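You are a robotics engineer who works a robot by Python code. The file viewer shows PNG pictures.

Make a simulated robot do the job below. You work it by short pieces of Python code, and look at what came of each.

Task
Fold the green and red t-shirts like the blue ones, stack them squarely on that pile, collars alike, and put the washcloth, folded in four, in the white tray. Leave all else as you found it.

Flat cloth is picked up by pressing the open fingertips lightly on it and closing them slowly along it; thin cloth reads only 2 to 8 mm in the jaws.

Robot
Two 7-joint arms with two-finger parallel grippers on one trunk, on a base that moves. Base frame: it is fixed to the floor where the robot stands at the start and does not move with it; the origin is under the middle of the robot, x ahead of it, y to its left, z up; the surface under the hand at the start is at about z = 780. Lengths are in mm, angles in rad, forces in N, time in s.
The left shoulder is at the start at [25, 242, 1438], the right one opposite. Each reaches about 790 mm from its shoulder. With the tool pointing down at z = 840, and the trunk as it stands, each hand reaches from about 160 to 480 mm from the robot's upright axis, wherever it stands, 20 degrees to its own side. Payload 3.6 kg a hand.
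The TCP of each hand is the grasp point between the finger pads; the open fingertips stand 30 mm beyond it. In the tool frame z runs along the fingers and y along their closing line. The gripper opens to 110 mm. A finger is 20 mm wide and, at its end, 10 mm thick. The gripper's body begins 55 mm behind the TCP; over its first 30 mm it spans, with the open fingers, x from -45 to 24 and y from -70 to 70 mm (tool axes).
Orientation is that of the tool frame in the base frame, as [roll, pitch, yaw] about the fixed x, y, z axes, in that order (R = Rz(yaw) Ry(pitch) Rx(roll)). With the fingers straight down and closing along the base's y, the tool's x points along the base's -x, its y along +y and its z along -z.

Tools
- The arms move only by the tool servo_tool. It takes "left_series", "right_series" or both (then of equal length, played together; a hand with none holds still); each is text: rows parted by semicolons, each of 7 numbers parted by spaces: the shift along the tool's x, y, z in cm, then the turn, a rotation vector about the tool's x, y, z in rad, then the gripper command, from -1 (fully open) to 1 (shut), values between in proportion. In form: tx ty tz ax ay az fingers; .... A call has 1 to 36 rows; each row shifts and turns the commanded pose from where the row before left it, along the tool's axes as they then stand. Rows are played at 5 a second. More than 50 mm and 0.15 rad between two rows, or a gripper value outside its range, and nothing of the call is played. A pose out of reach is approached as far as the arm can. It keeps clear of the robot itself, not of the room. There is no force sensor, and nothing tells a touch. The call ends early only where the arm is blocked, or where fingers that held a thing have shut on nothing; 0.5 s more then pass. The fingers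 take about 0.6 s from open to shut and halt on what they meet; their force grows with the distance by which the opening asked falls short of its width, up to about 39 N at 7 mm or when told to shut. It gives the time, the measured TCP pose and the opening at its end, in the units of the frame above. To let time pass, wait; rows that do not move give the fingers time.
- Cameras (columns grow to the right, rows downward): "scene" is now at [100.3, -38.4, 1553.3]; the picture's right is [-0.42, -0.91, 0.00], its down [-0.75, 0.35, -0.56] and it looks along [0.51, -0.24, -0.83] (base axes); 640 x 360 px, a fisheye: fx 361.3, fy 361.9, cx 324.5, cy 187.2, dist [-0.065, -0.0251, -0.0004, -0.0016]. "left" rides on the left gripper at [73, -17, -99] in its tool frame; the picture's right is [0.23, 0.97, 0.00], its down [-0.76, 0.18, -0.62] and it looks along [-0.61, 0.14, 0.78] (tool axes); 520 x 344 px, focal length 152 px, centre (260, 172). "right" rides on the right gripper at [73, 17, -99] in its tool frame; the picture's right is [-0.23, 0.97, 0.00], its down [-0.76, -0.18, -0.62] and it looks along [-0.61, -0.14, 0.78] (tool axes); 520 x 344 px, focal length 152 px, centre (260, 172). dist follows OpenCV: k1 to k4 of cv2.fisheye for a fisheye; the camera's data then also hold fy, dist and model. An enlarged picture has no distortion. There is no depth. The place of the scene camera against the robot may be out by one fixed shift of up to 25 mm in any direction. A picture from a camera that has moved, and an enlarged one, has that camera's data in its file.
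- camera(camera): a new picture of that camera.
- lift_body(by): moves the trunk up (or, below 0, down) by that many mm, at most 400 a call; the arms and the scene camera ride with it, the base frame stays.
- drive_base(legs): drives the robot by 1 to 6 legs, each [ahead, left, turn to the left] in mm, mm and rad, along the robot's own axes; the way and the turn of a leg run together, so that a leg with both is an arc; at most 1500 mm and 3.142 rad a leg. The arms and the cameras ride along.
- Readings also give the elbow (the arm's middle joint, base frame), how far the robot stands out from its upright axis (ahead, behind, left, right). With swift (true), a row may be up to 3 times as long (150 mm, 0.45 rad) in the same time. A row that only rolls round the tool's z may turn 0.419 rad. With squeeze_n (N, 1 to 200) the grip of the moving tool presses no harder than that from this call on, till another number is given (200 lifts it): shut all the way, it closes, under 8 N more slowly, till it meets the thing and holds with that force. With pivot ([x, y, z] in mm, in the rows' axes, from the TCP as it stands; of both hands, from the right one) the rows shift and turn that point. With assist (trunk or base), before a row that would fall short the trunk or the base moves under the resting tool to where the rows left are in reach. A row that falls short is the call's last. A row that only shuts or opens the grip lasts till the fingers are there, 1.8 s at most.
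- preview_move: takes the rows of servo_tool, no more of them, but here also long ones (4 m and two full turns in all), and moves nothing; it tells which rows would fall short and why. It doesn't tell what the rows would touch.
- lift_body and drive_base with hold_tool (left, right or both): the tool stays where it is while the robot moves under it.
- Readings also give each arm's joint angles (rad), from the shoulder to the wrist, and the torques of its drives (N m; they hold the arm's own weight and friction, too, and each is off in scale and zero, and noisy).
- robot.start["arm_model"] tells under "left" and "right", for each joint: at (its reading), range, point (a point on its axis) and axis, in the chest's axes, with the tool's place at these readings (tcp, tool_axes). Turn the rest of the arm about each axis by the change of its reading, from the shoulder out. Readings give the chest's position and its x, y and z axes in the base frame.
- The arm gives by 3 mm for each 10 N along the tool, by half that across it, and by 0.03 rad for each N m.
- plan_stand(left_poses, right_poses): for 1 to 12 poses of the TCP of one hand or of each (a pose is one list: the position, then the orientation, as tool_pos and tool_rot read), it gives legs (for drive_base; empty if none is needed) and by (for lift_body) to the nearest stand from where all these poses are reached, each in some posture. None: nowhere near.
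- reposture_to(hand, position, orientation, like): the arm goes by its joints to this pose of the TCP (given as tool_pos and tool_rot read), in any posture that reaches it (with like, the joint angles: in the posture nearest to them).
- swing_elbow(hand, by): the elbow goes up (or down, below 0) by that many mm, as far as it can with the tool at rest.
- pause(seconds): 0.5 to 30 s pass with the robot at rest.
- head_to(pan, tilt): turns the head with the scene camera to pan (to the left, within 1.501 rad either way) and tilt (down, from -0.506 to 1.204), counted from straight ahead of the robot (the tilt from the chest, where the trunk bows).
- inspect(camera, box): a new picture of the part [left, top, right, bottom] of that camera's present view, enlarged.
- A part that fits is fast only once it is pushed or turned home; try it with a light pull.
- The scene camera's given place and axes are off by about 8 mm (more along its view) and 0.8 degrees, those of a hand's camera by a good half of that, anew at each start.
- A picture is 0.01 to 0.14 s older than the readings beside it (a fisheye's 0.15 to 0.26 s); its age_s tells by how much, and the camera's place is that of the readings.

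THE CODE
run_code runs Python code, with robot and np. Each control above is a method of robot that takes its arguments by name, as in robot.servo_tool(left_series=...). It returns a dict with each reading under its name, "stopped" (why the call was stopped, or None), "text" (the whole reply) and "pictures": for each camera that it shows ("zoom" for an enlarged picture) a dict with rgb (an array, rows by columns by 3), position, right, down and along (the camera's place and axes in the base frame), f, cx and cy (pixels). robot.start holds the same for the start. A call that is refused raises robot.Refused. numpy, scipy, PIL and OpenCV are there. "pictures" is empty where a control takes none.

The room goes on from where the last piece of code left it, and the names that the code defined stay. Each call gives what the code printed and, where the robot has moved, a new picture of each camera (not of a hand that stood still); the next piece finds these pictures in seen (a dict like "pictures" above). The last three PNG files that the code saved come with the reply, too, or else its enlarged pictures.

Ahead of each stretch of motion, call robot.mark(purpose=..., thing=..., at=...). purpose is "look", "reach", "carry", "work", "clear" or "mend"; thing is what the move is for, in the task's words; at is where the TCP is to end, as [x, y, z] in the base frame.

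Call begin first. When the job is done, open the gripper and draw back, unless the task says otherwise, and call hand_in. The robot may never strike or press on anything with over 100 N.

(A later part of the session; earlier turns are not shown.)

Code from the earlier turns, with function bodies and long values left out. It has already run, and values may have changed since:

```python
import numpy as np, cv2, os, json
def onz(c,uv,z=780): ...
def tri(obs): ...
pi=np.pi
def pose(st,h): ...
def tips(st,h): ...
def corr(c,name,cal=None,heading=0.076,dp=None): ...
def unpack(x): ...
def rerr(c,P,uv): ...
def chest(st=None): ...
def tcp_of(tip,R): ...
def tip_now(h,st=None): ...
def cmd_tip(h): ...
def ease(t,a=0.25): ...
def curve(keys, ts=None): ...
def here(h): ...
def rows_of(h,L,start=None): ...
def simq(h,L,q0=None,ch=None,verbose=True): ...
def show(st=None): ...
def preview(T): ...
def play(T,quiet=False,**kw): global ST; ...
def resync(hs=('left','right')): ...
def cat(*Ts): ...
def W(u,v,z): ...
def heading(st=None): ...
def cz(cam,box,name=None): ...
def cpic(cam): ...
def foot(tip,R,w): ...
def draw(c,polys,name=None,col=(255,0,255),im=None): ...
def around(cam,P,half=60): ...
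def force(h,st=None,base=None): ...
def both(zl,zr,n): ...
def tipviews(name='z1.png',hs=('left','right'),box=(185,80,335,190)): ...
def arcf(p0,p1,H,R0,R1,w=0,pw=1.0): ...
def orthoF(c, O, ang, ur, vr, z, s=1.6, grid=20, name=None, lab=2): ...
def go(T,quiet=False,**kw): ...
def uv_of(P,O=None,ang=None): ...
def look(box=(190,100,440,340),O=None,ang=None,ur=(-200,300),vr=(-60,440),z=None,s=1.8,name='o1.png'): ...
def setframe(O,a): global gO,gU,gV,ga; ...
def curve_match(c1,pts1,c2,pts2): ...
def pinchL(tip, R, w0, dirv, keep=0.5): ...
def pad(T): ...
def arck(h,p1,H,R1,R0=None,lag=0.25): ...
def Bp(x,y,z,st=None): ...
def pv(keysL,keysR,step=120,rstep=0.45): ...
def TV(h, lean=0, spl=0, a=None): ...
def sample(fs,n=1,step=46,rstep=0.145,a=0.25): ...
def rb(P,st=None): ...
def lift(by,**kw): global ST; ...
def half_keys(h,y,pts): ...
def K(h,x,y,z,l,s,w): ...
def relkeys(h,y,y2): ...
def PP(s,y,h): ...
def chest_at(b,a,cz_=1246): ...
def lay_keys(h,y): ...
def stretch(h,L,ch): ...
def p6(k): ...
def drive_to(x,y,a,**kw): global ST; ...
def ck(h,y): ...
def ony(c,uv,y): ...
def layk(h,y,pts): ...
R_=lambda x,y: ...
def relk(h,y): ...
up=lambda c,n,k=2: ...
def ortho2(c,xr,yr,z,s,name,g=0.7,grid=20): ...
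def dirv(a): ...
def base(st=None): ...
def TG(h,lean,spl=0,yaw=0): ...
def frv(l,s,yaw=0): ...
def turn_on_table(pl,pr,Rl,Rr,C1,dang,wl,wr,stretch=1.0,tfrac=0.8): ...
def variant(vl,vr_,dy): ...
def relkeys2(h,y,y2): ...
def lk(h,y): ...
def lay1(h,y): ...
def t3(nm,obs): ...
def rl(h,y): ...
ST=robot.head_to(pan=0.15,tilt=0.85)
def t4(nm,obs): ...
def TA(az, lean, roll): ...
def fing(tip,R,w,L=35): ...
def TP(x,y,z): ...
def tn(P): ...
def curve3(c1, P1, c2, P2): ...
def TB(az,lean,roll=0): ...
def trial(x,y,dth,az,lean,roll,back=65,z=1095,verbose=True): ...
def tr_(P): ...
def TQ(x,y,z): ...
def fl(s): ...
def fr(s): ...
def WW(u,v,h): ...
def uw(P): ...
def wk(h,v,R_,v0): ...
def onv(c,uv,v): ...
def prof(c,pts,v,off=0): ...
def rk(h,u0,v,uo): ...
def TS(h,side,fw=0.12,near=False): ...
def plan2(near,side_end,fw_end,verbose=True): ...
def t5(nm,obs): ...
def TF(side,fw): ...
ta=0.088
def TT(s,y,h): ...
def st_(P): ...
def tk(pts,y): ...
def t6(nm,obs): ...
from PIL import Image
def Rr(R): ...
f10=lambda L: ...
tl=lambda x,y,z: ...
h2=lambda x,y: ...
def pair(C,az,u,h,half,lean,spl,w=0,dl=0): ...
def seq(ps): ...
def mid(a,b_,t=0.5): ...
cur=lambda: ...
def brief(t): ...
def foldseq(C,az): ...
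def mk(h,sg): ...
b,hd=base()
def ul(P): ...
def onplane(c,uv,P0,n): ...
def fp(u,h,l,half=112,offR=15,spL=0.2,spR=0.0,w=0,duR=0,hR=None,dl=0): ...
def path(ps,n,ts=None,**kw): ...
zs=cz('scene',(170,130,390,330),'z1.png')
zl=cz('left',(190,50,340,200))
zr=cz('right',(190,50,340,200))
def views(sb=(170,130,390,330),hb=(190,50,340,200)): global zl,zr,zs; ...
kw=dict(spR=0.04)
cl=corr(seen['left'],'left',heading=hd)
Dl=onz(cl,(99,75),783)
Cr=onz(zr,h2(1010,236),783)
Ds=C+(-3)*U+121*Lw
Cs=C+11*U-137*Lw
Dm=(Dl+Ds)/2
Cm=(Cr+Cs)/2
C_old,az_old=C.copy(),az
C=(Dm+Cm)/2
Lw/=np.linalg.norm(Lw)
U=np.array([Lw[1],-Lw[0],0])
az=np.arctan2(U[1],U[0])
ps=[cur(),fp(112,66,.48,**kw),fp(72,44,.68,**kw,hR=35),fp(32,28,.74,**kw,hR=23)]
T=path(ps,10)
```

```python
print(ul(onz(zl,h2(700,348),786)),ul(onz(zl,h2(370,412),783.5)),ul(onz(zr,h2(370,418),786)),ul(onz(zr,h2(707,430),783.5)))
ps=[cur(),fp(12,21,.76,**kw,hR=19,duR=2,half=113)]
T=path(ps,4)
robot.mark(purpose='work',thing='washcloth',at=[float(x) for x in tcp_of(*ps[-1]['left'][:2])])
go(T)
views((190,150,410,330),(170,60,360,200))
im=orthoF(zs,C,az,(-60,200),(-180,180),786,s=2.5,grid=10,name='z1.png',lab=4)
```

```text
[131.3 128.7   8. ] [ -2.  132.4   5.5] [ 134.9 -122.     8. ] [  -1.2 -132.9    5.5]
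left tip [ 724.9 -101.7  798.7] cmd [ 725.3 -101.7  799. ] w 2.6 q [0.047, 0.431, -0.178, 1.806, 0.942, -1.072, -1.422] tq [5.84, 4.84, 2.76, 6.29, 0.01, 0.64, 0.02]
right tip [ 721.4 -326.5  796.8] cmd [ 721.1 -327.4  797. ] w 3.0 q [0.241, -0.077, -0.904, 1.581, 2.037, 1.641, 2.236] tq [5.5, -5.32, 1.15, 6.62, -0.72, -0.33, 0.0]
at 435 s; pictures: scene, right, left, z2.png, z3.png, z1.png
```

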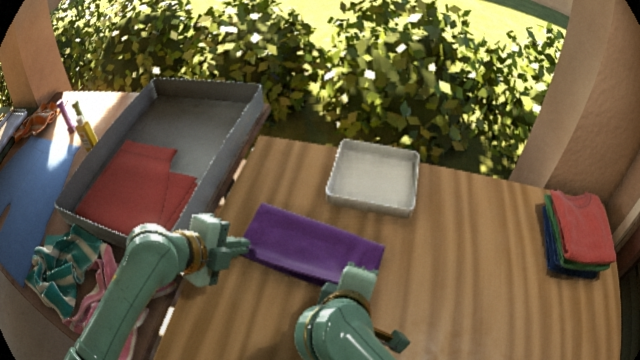

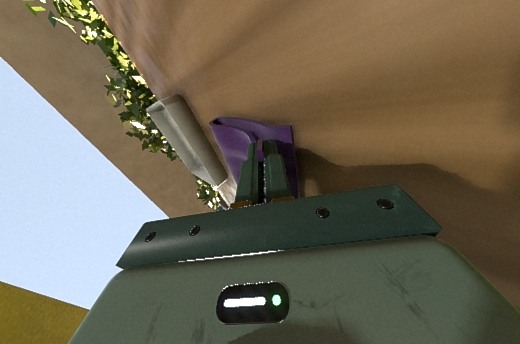

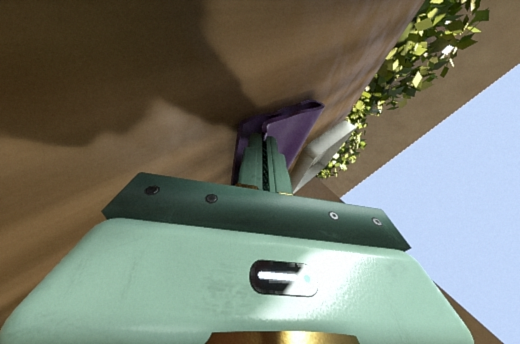

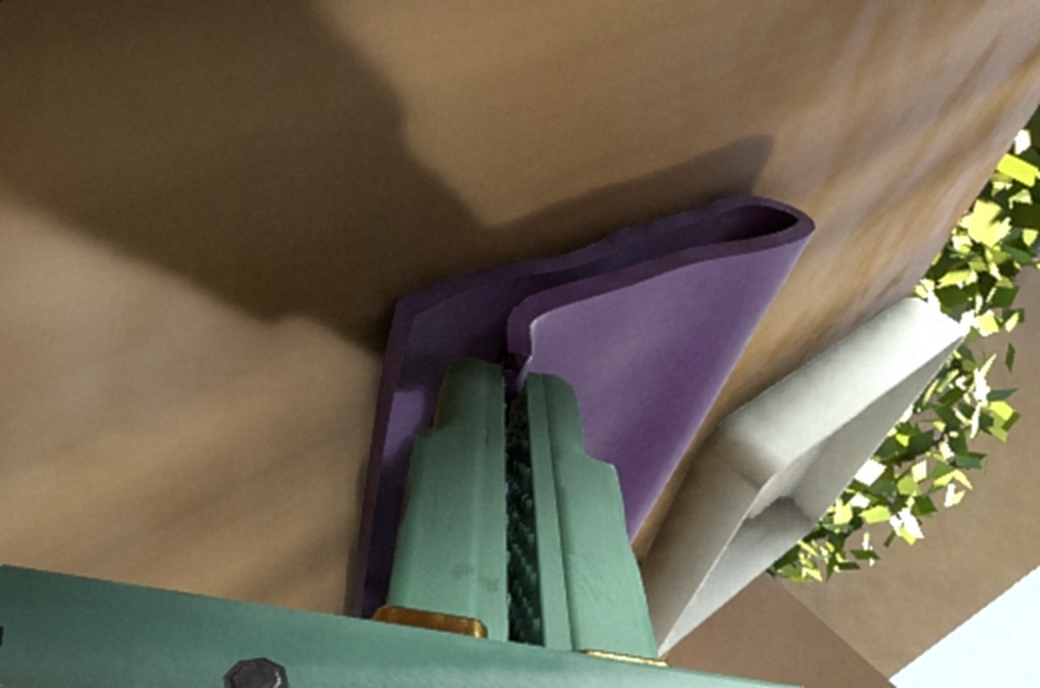

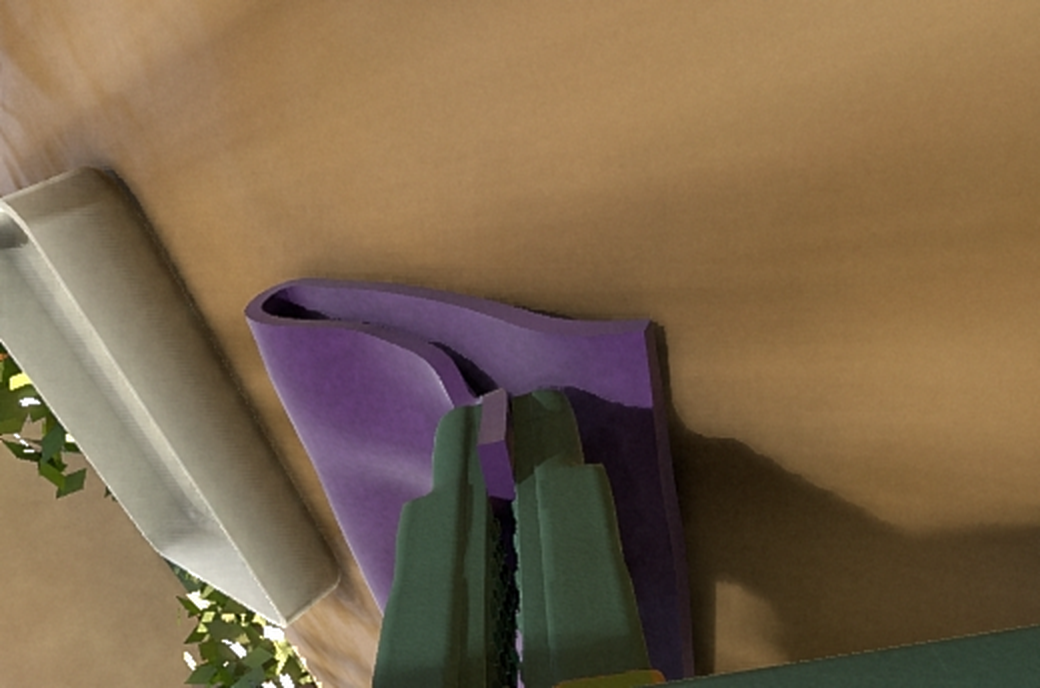

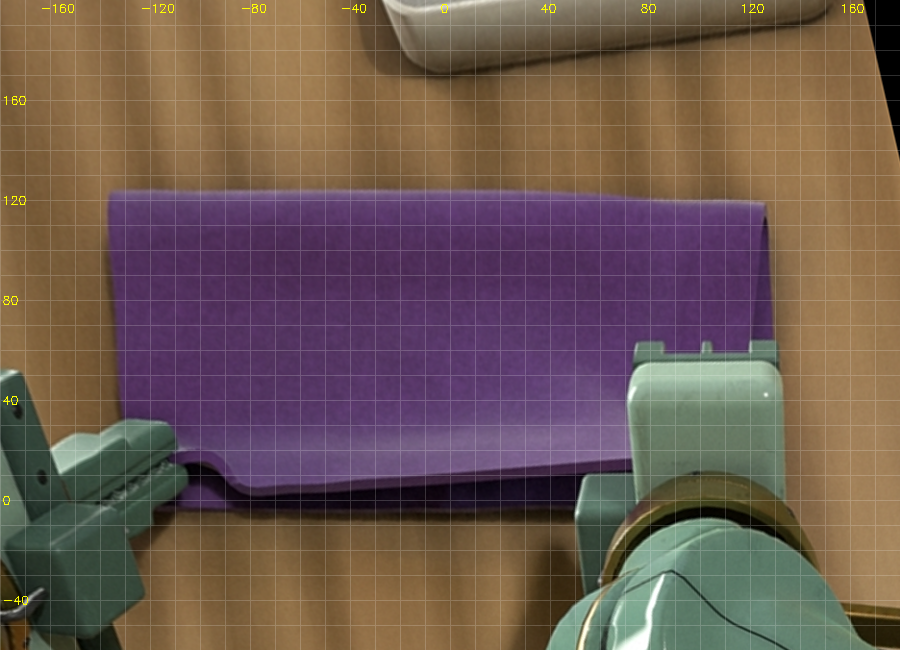

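```python
kw2=dict(spR=0.04,half=118,dl=-3)
P0=fp(12,20,.76,hR=18,duR=3,**kw2)
T1=path([cur(),P0],2)
P1=fp(10,23,.76,hR=21,duR=3,w=14,**kw2)
T2=seq([mid(P0,P1),P1]); T2={h:[(t,R,14) for t,R,w in L] for h,L in T2.items()}
P2=fp(-22,30,.74,hR=28,w=16,**kw2); P3=fp(-25,85,.5,w=24,**kw2)
T3=path([P1,P2,P3],7)
robot.mark(purpose='work',thing='washcloth',at=[float(x) for x in tcp_of(*P0['left'][:2])])
print(preview(cat(T1,T2,T3)))
if go(T1,quiet=True):
    robot.mark(purpose='clear',thing='washcloth',at=[float(x) for x in tcp_of(*P3['left'][:2])])
    go(cat(T2,T3))
views((190,150,410,330),(140,40,400,200))
im=orthoF(zs,C,az,(-60,200),(-180,180),786,s=2.5,grid=10,name='z1.png',lab=4)
```

```text
every row is in reach
left tip [688.1 -96.8 862.7] cmd [688.5 -97.  863. ] w 24.8 q [0.15, 0.567, -0.195, 2.04, 1.21, -1.655, -0.932] tq [6.26, 5.87, 3.69, 4.86, 0.06, 0.41, 0.0]
right tip [ 678.8 -331.7  850.4] cmd [ 678.5 -332.3  849.8] w 24.1 q [0.29, -0.084, -0.89, 1.84, 2.03, 2.182, 1.833] tq [5.22, -5.73, 1.03, 5.67, -0.52, -0.41, 0.01]
at 438 s; pictures: scene, right, left, z2.png, z3.png, z1.png
```

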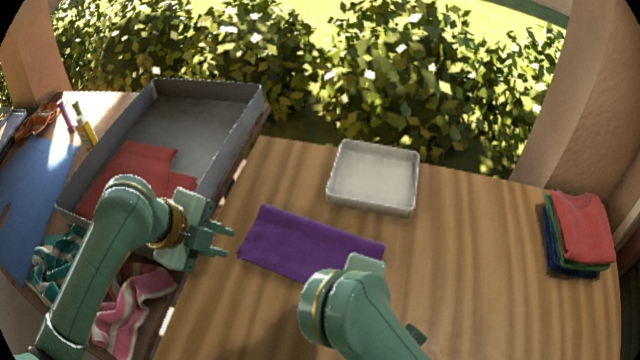

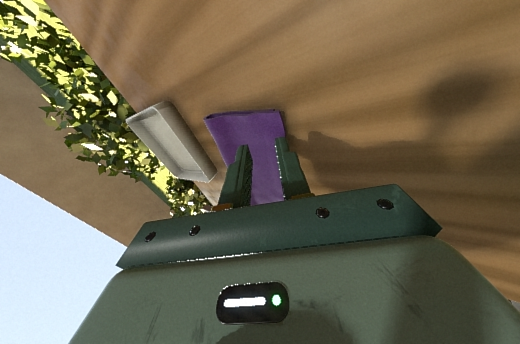

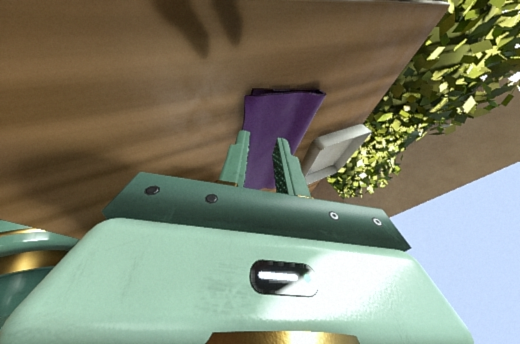

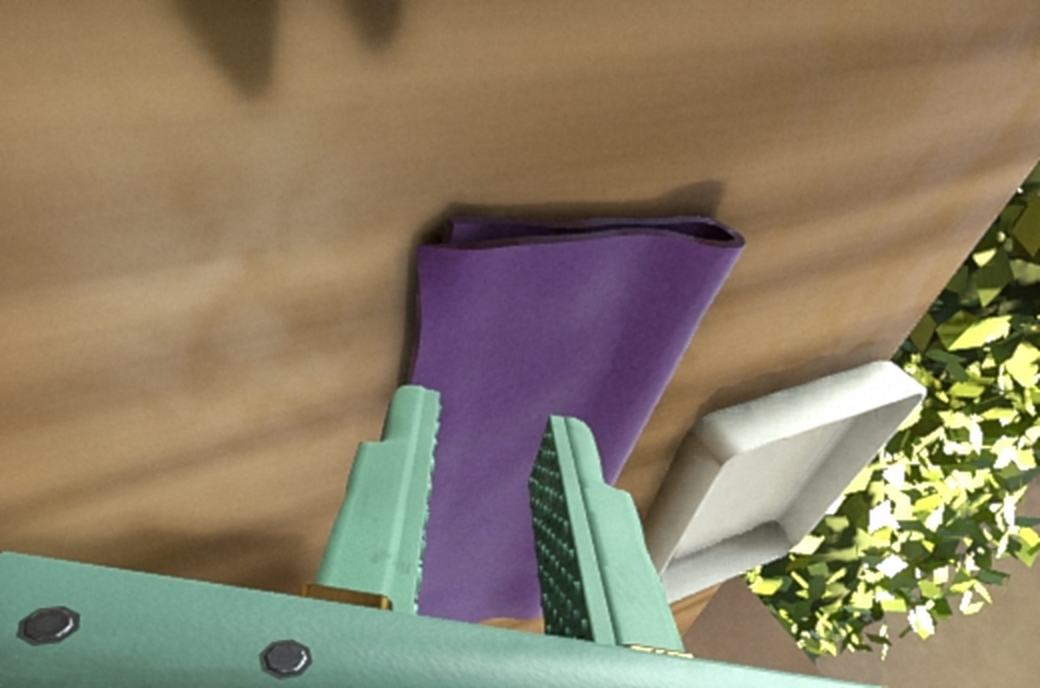

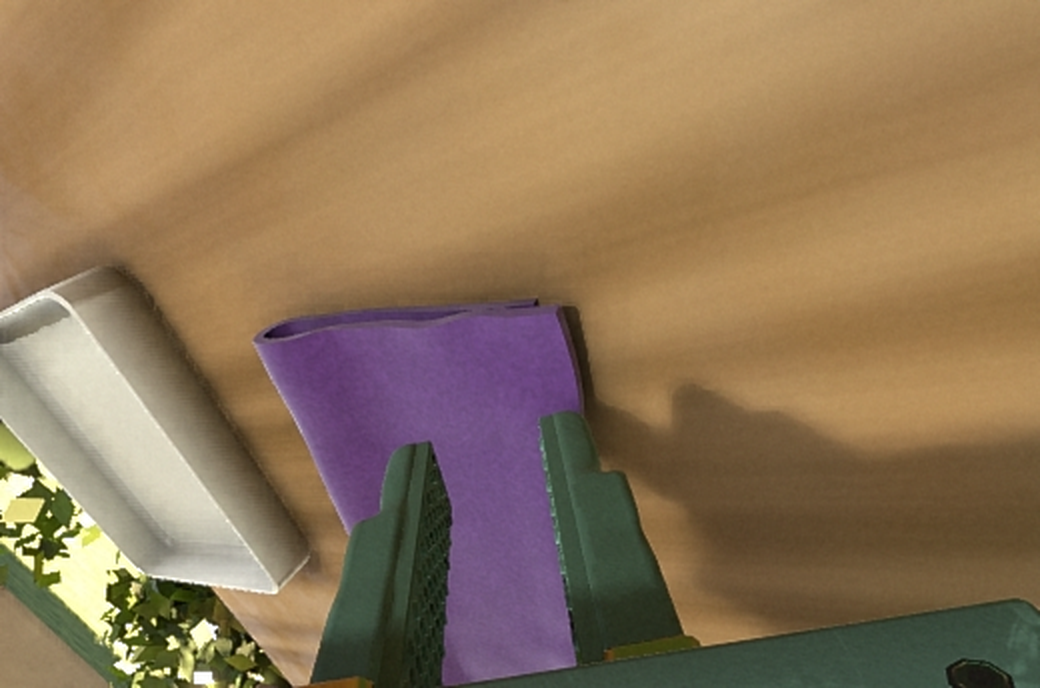

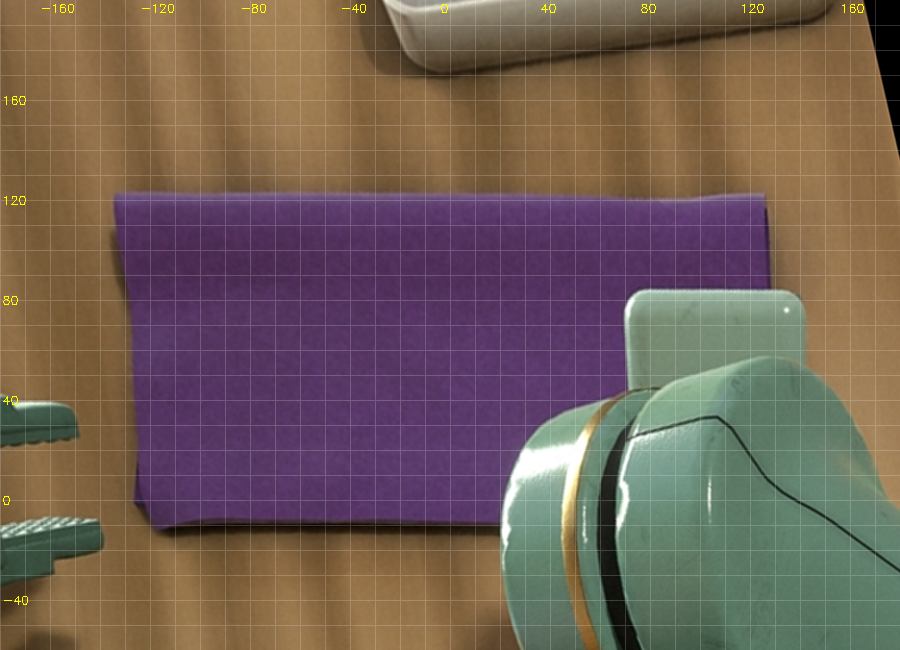

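```python
for nm,p,z in(('apex',(255,340),787),('low top of loop',(300,318),783),('low mid',(420,307),783),('lowcorner',(538,300),783),('topcorner',(562,308),787),('top mid',(420,323),789)): print(nm,ul(onz(zr,h2(*p),z)))
az2=az+pi/2
def pp(inn,h,lean=0.15,half=46,spl=0.13,w=38,uc=58,a=None):
    # inn: how far inside the strip's right end the jaws' middle stands
    return pair(C+uc*U+(-131+inn)*Lw,az2 if a is None else a,0,h,half,lean,spl,w)
H=pp(11,50)
c0=cur()
Mi=mid(c0,H); Mi={'left':(Mi['left'][0]+np.array([0,0,25]),Mi['left'][1],32),'right':(Mi['right'][0]+np.array([0,0,25])-25*Lw,Mi['right'][1],32)}
T=path([c0,Mi,H],10); Td=path([H,pp(11,5)],3)
print(len(T['left']),rb(H['left'][0]),rb(H['right'][0]),preview(cat(T,Td)))
```

```text
apex [ 127.2 -122.2    9. ]
low top of loop [ 100.7 -128.9    5. ]
low mid [  42.2 -130.9    5. ]
lowcorner [  -2.3 -131.2    5. ]
topcorner [ -11.6 -130.1    9. ]
top mid [  39.4 -127.9   11. ]
15 [430.    0.8] [519.3 -21.3] every row is in reach
at 438 s; pictures: scene
```

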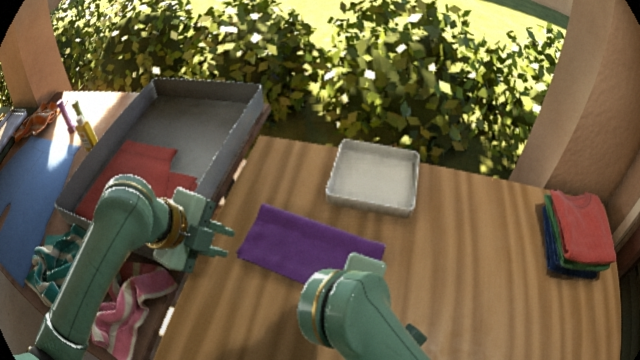

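```python
def tp(s,h,lean,half=46,spl=0.13,w=0,y=0): return pair(TT(0,y,0),ta,s,h,half,lean,spl,w)
P5=pp(11,5,w=0)
for l1,l2 in((0.5,0.7),(0.6,0.8),(0.7,0.9)):
    ps=[Mi,H,P5,pp(50,110,w=0),pair(Bp(500,50,0),hd+0.8,0,220,46,0.25,0.13),pair(Bp(540,20,0),hd+0.2,0,285,46,0.4,0.13),tp(10,285,l1),tp(25,235,l1),tp(70,200,(l1+l2)/2),tp(115,150,l2),tp(150,100,l2),tp(110,62,l2),tp(70,42,l2),tp(35,27,0.6),tp(10,80,0.5)]
    print(l1,l2,brief(preview(seq(ps))))
```

```text
0.5 0.7 left  row 3, 11, 12  short by 34.0 | right row 11, 12  short by 20.0
0.6 0.8 left  row 3, 11, 12  short by 34.0 | right row 11  short by 7.0
0.7 0.9 left  row 3, 11  short by 34.0
at 438 s; pictures: scene
```

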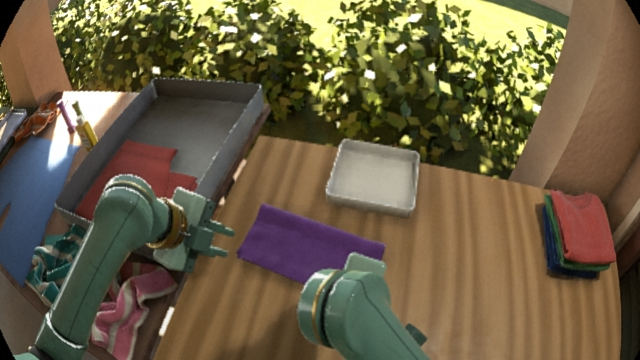

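```python
ps=[Mi,H,pp(11,28),P5,pp(50,110,w=0),pair(Bp(500,50,0),hd+0.8,0,220,46,0.25,0.13),pair(Bp(540,20,0),hd+0.2,0,285,46,0.4,0.13),tp(10,285,.55),tp(25,235,.6),tp(70,200,.7),tp(110,155,.8),tp(133,108,.88),tp(108,66,.88),tp(70,44,.8),tp(35,27,0.6),tp(10,80,0.5)]
print(preview(seq(ps)))
full=cat(T,Td); print(len(full['left'])); simq('left',full['left']); simq('right',full['right'])
```

```text
left hand would fall short: row 4 (row 4: the arm would meet the other arm; short by 13.0 mm and 0.0 rad; another posture of the arm reaches the last pose; with assist the robot looks for a place from which the rows are in reach)
18
left worst 0.0 min [ 0.16 -0.36 -0.56  1.41  0.41 -2.32 -0.9 ] max [ 0.37  0.56 -0.2   2.11  1.21 -1.67  1.05] end [ 0.37 -0.28 -0.56  1.41  0.45 -2.12  1.04]
right worst 0.0 min [ 0.29 -0.19 -0.89  0.84  2.05  1.92  0.  ] max [ 0.82  0.12 -0.38  1.91  2.83  2.21  1.81] end [ 0.81 -0.19 -0.38  0.84  2.83  1.92  0.03]
at 438 s; pictures: scene
```

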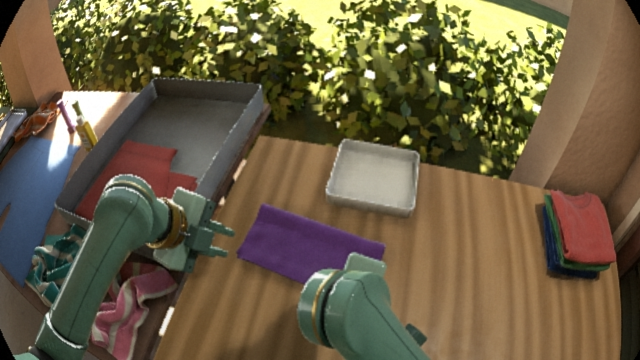

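```python
H=pp(11,45,spl=0.16,half=47)
T=path([c0,Mi,H],10); Td=path([H,pp(11,5,spl=0.16,half=47)],4)
print(preview(cat(T,Td)))
robot.mark(purpose='reach',thing='washcloth',at=[float(x) for x in tcp_of(*H['left'][:2])])
if go(T): views((260,150,460,330),(150,40,370,200))
```

```text
every row is in reach
left tip [ 707.8 -334.   823.2] cmd [ 707.2 -334.   823. ] w 36.6 q [0.466, -0.164, -0.724, 1.539, 0.789, -2.349, 1.332] tq [9.2, -5.33, 0.72, 5.86, -0.12, -0.15, 0.0]
right tip [ 801.6 -340.5  823.3] cmd [ 801.  -340.9  823. ] w 35.9 q [0.82, -0.215, -0.311, 0.939, 2.669, 2.138, -0.105] tq [10.43, -3.59, 0.11, 6.44, 0.29, 0.12, -0.01]
at 443 s; pictures: scene, right, left, z1.png, z2.png, z3.png
```

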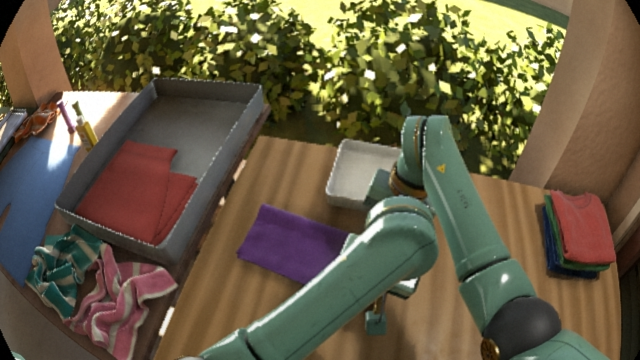

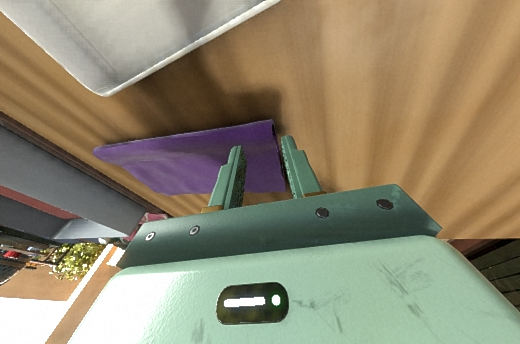

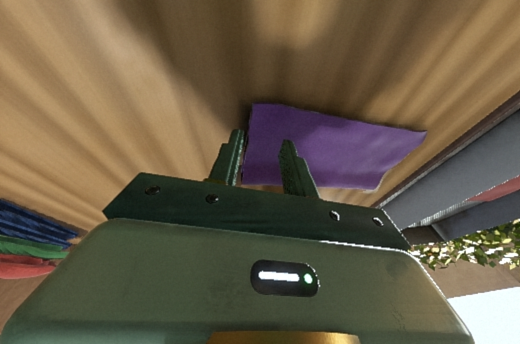

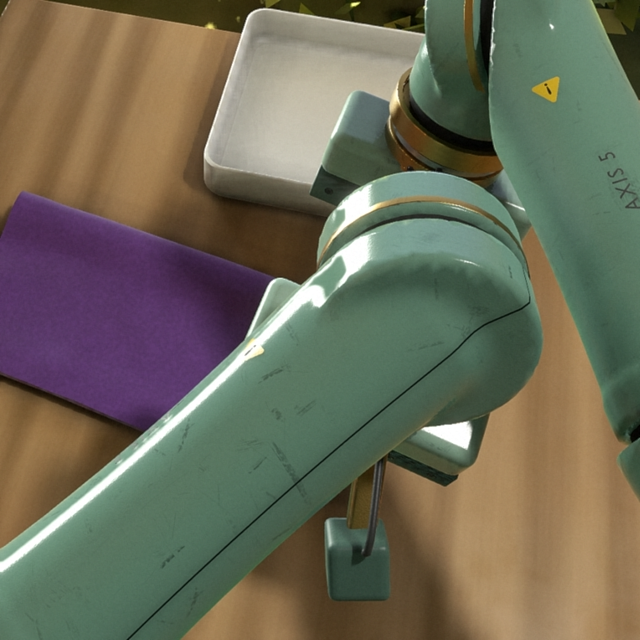

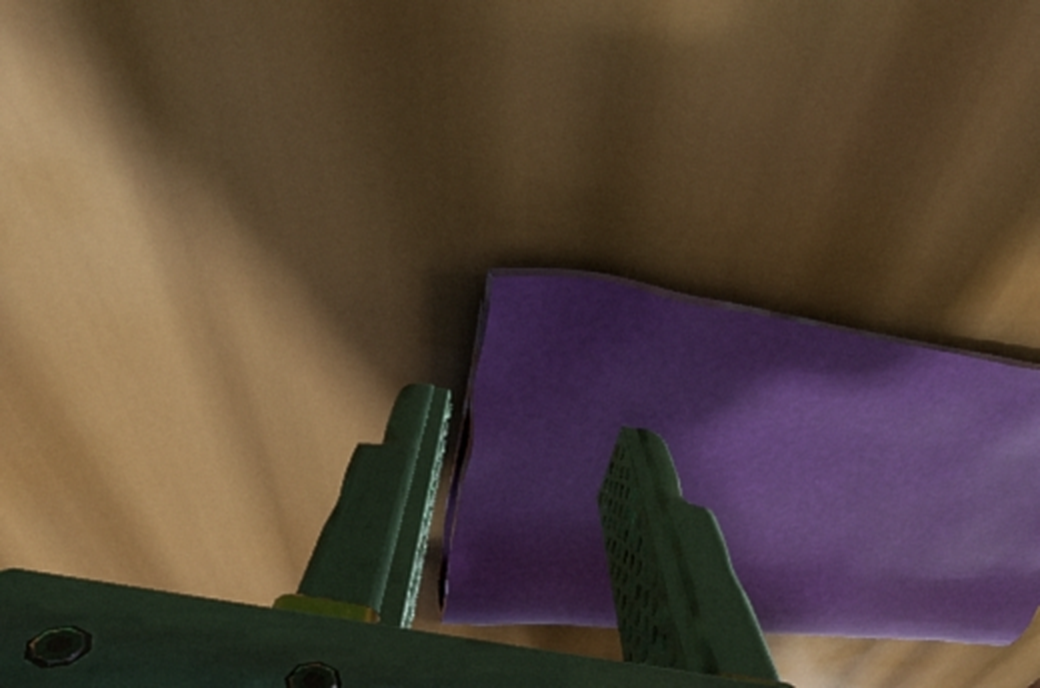

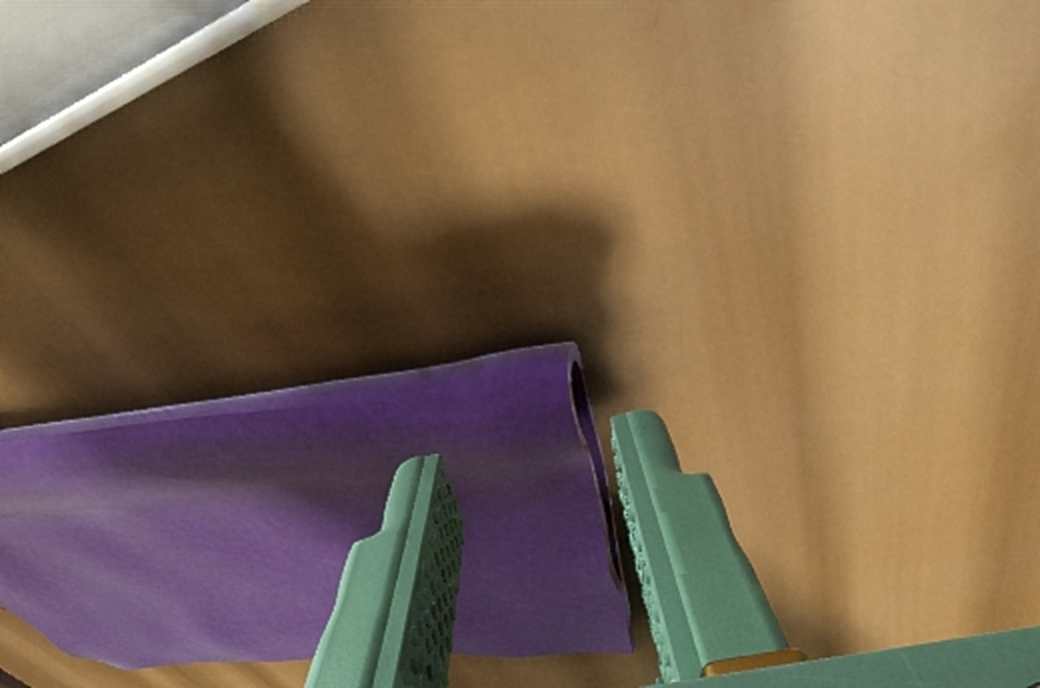

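```python
for nm,p,z in(('topcorner',(490,272),787),('low edge',(468,385),783),('top edge',(474,400),788),('apex',(443,622),790)): print('L',nm,ul(onz(zl,h2(*p),z)))
for nm,p,z in(('apex',(577,345),787),('low edge',(597,430),783),('top edge',(585,445),791),('top edge2',(612,560),788),('topcorner',(633,652),787)): print('R',nm,ul(onz(zr,h2(*p),z)))
for nm,a,b_ in(('topcorner',(490,272),(633,652)),('apex',(443,615),(577,350))):
    P,r=tri([(zl,h2(*a)),(zr,h2(*b_))]); print(nm,ul(P),np.round(r,1))
for h in('left','right'): print(h,ul(tip_now(h,ST)))
```

```text
L topcorner [  -9.4 -129.8    9. ]
L low edge [  23.8 -129.4    5. ]
L top edge [  24.9 -127.9   10. ]
L apex [ 123.  -123.5   12. ]
R apex [ 112.6 -129.     9. ]
R low edge [  83.9 -129.8    5. ]
R top edge [  85.4 -127.1   13. ]
R top edge2 [  35.3 -128.3   10. ]
R topcorner [ -19.6 -129.8    9. ]
topcorner [ -11.8 -130.6   14.2] [0.1 0.1]
apex [ 114.4 -127.2   14.8] [2.5 2.5]
left [  11.5 -120.    45.2]
right [ 105.6 -119.6   45.3]
at 443 s; pictures: none, as the robot has not moved
```

```python
kp=dict(spl=0.16,half=46.3,uc=57)
Pd=pp(11.5,5.5,**kp)
T=path([cur(),Pd],5)
robot.mark(purpose='reach',thing='washcloth',at=[float(x) for x in tcp_of(*Pd['left'][:2])])
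if go(T): views((260,150,460,330),(190,90,340,190))
```

```text
left tip [ 707.1 -333.4  783.9] cmd [ 707.  -333.5  783.5] w 36.6 q [0.478, -0.112, -0.798, 1.443, 0.728, -2.145, 1.279] tq [8.58, -4.91, 0.79, 5.68, -0.22, -0.08, 0.05]
right tip [ 801.4 -337.9  787.8] cmd [ 799.3 -340.2  783.5] w 36.3 q [0.815, -0.255, -0.227, 0.806, 2.686, 1.95, -0.068] tq [6.61, -1.74, 0.29, 2.78, -0.36, 0.04, -0.01]
at 444 s; pictures: scene, right, left, z1.png, z2.png, z3.png
```

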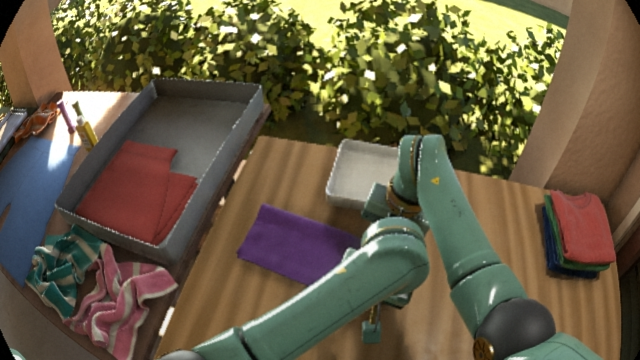

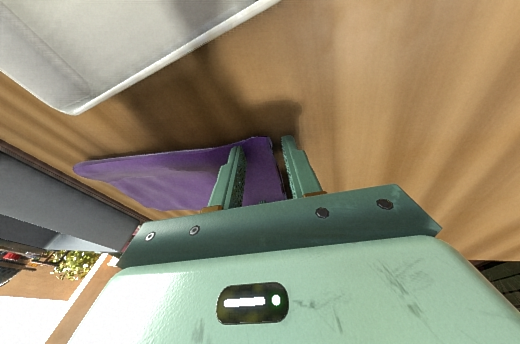

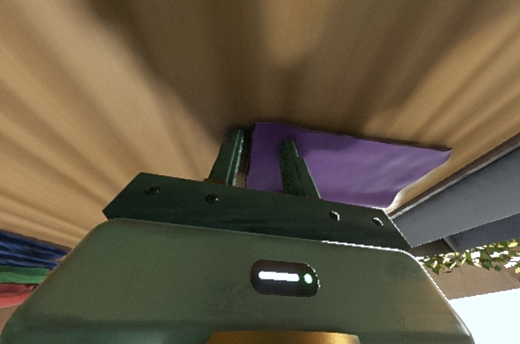

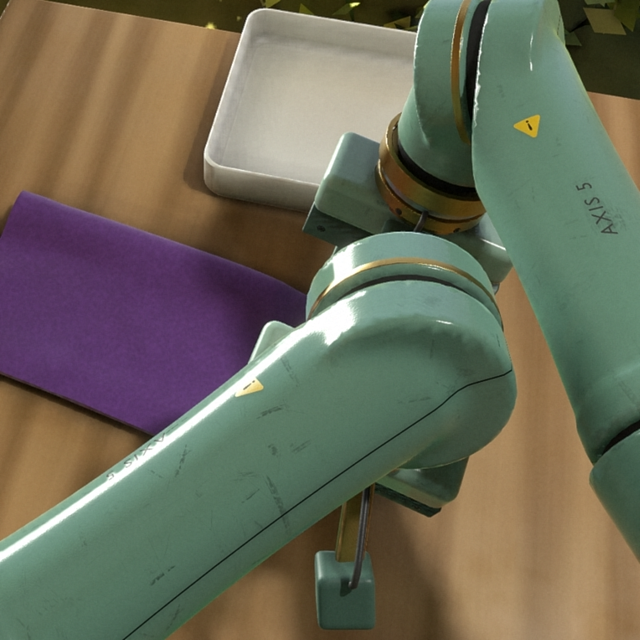

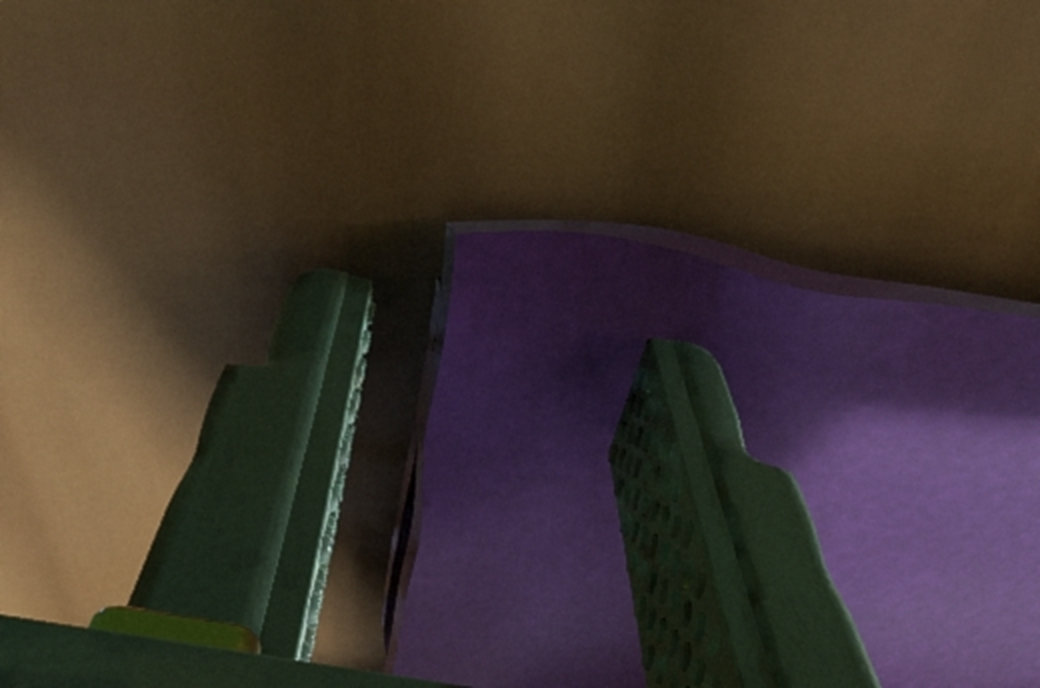

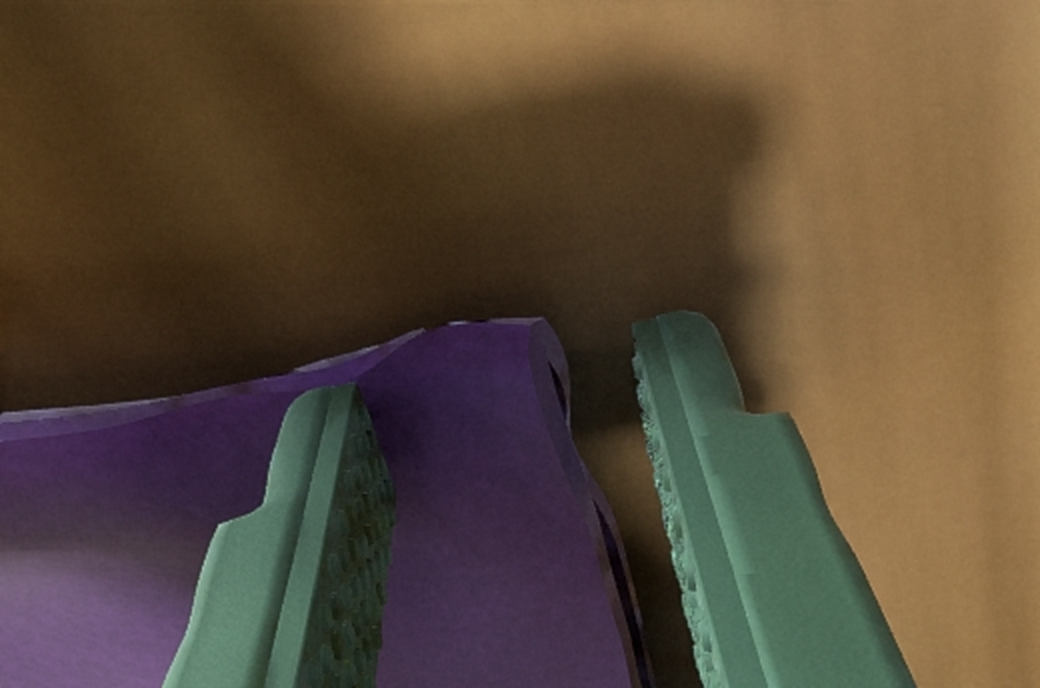

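```python
Pd2={'left':(Pd['left'][0]+[0,0,-2.2],Pd['left'][1],38),'right':(Pd['right'][0]+[0,0,2.5],Pd['right'][1],38)}
go(seq([Pd2]))
tipviews('z1.png',box=(190,90,340,190))
```

```text
left tip [ 706.7 -333.8  783.1] cmd [ 707.  -333.5  781.3] w 36.6 q [0.48, -0.11, -0.799, 1.442, 0.728, -2.142, 1.276] tq [7.65, -4.84, 0.91, 4.89, 0.03, -0.01, 0.03]
right tip [ 801.  -338.5  789. ] cmd [ 799.3 -340.2  786. ] w 36.3 q [0.815, -0.253, -0.227, 0.81, 2.683, 1.957, -0.07] tq [8.57, -3.02, -0.19, 3.82, -0.39, 0.14, 0.08]
at 445 s; pictures: scene, z1.png
```

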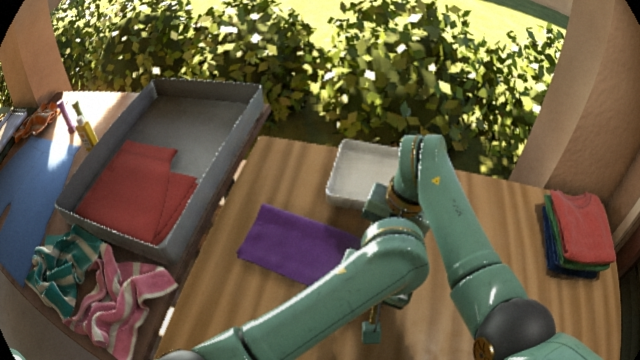

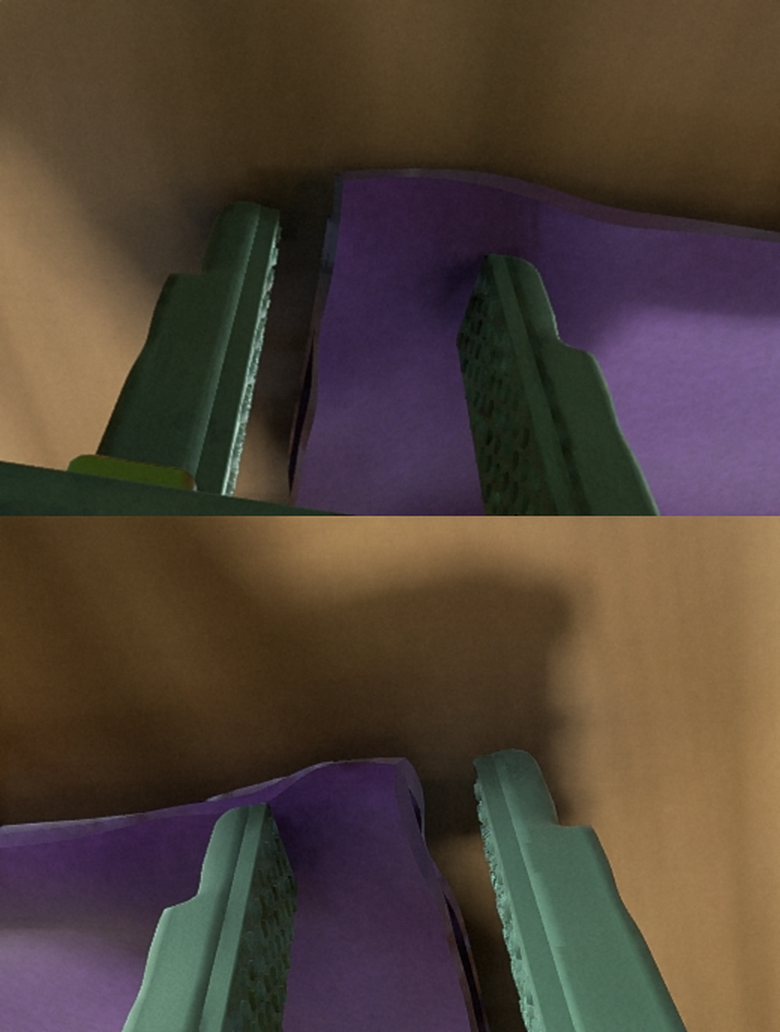

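```python
RL2=TV('left',0.19,0.16,az2); RR2=TV('right',0.25,0.16,az2)
Pd3={'left':(Pd2['left'][0]+[0,0,-0.2],RL2,38),'right':(Pd2['right'][0]+[0,0,-1.5],RR2,38)}
go(seq([mid(Pd2,Pd3),Pd3]))
tipviews('z1.png',box=(190,90,340,190))
```

```text
left tip [ 706.8 -334.   784.2] cmd [ 707.  -333.5  781.1] w 36.6 q [0.483, -0.127, -0.812, 1.424, 0.702, -2.168, 1.295] tq [6.9, -4.38, 0.61, 3.7, 0.02, 0.1, 0.01]
right tip [ 800.2 -338.8  787.4] cmd [ 799.3 -340.2  784.5] w 36.3 q [0.75, -0.257, -0.127, 0.902, 2.684, 1.95, -0.148] tq [8.82, -2.75, -0.29, 4.77, 0.0, 0.02, 0.02]
at 446 s; pictures: scene, right, z1.png
```

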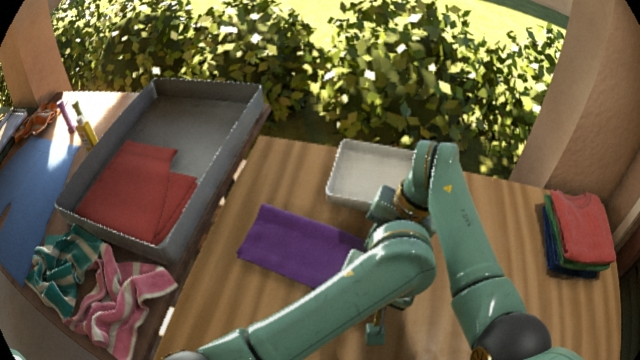

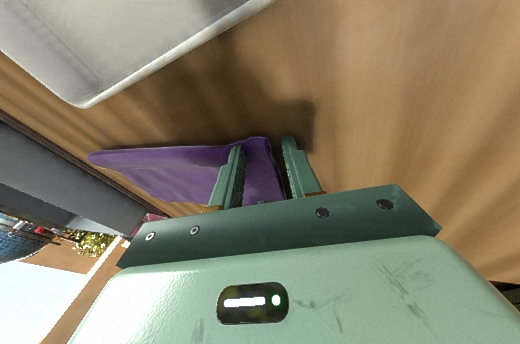

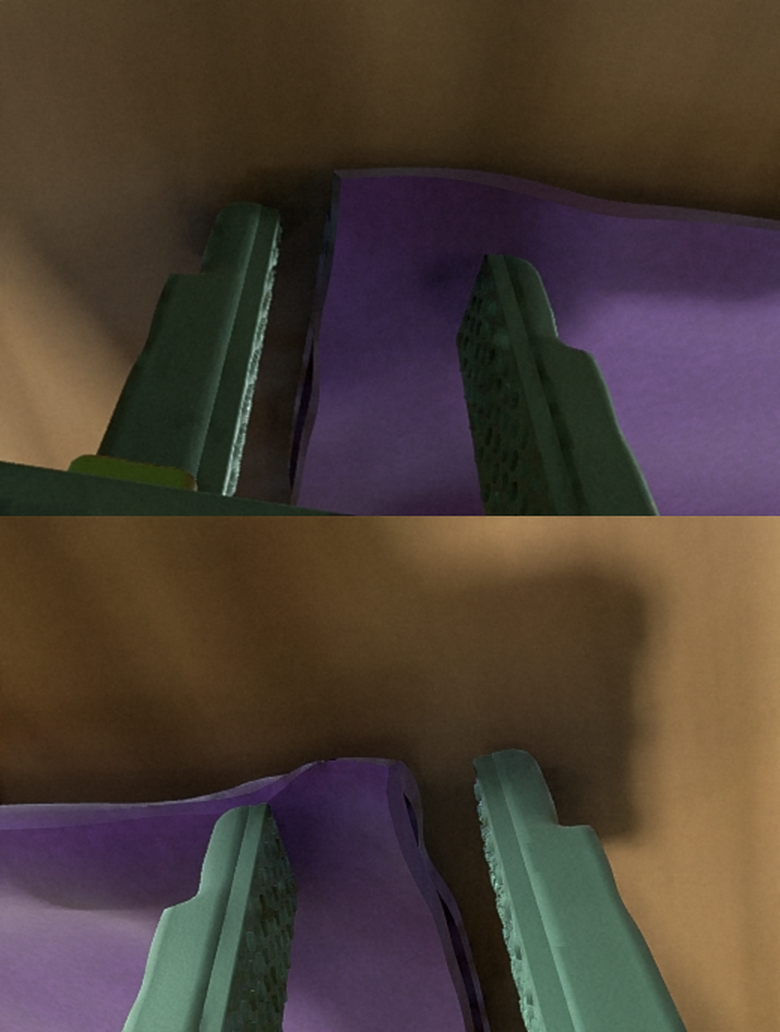

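```python
LL=pinchL(Pd3['left'][0],RL2,38,Lw,0.42); LR=pinchL(Pd3['right'][0],RR2,38,Lw+np.array([0,0,-0.1]),0.42)
robot.mark(purpose='work',thing='washcloth',at=[float(x) for x in tcp_of(*LL[-1][:2])])
go({'left':LL,'right':LR})
tipviews('z1.png',box=(190,90,340,190))
```

```text
left tip [ 708.4 -319.   784. ] cmd [ 708.1 -318.4  781.1] w 3.7 q [0.475, -0.093, -0.792, 1.459, 0.714, -2.164, 1.271] tq [6.24, -2.88, 0.48, 4.06, -0.08, -0.33, -0.01]
right tip [ 800.9 -325.2  784.9] cmd [ 800.4 -325.2  783. ] w 8.5 q [0.787, -0.291, -0.106, 0.82, 2.681, 1.89, -0.112] tq [9.26, -3.65, -0.38, 4.21, 0.2, -0.12, 0.02]
at 448 s; pictures: scene, right, left, z1.png
```

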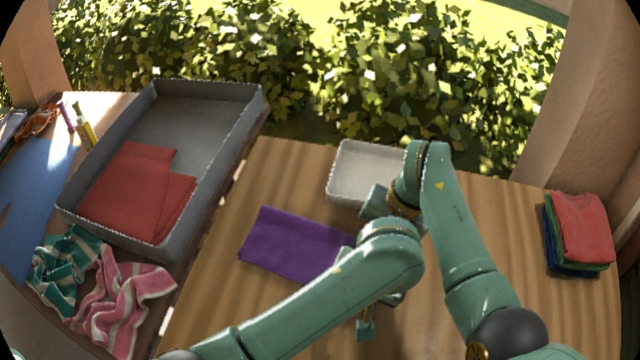

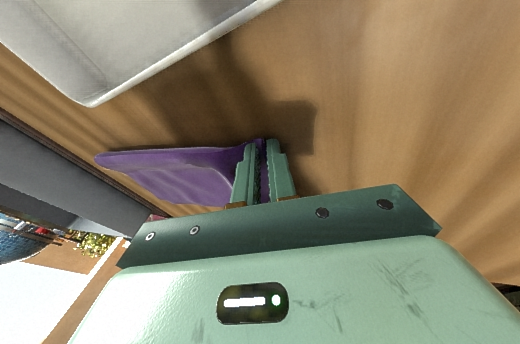

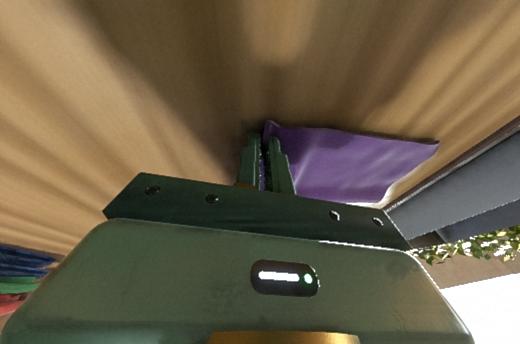

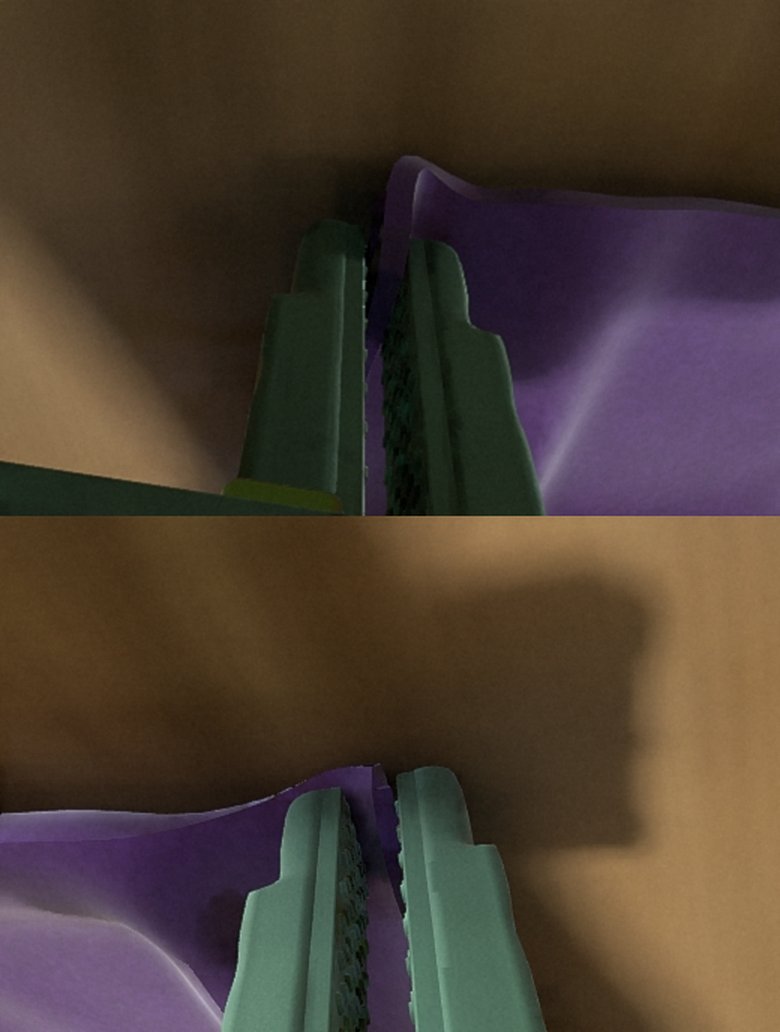

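```python
def bright(c,name,g=0.5,k=2):
    im=np.clip((c['rgb']/255.)**g*255*1.15,0,255).astype(np.uint8); Image.fromarray(cv2.resize(im,None,fx=k,fy=k,interpolation=cv2.INTER_CUBIC)).save(name)
zl=cz('left',(215,110,305,190)); bright(zl,'z2.png'); zr=cz('right',(215,115,305,200)); bright(zr,'z3.png',0.6)
```

```text
at 448 s; pictures: z2.png, z3.png
```

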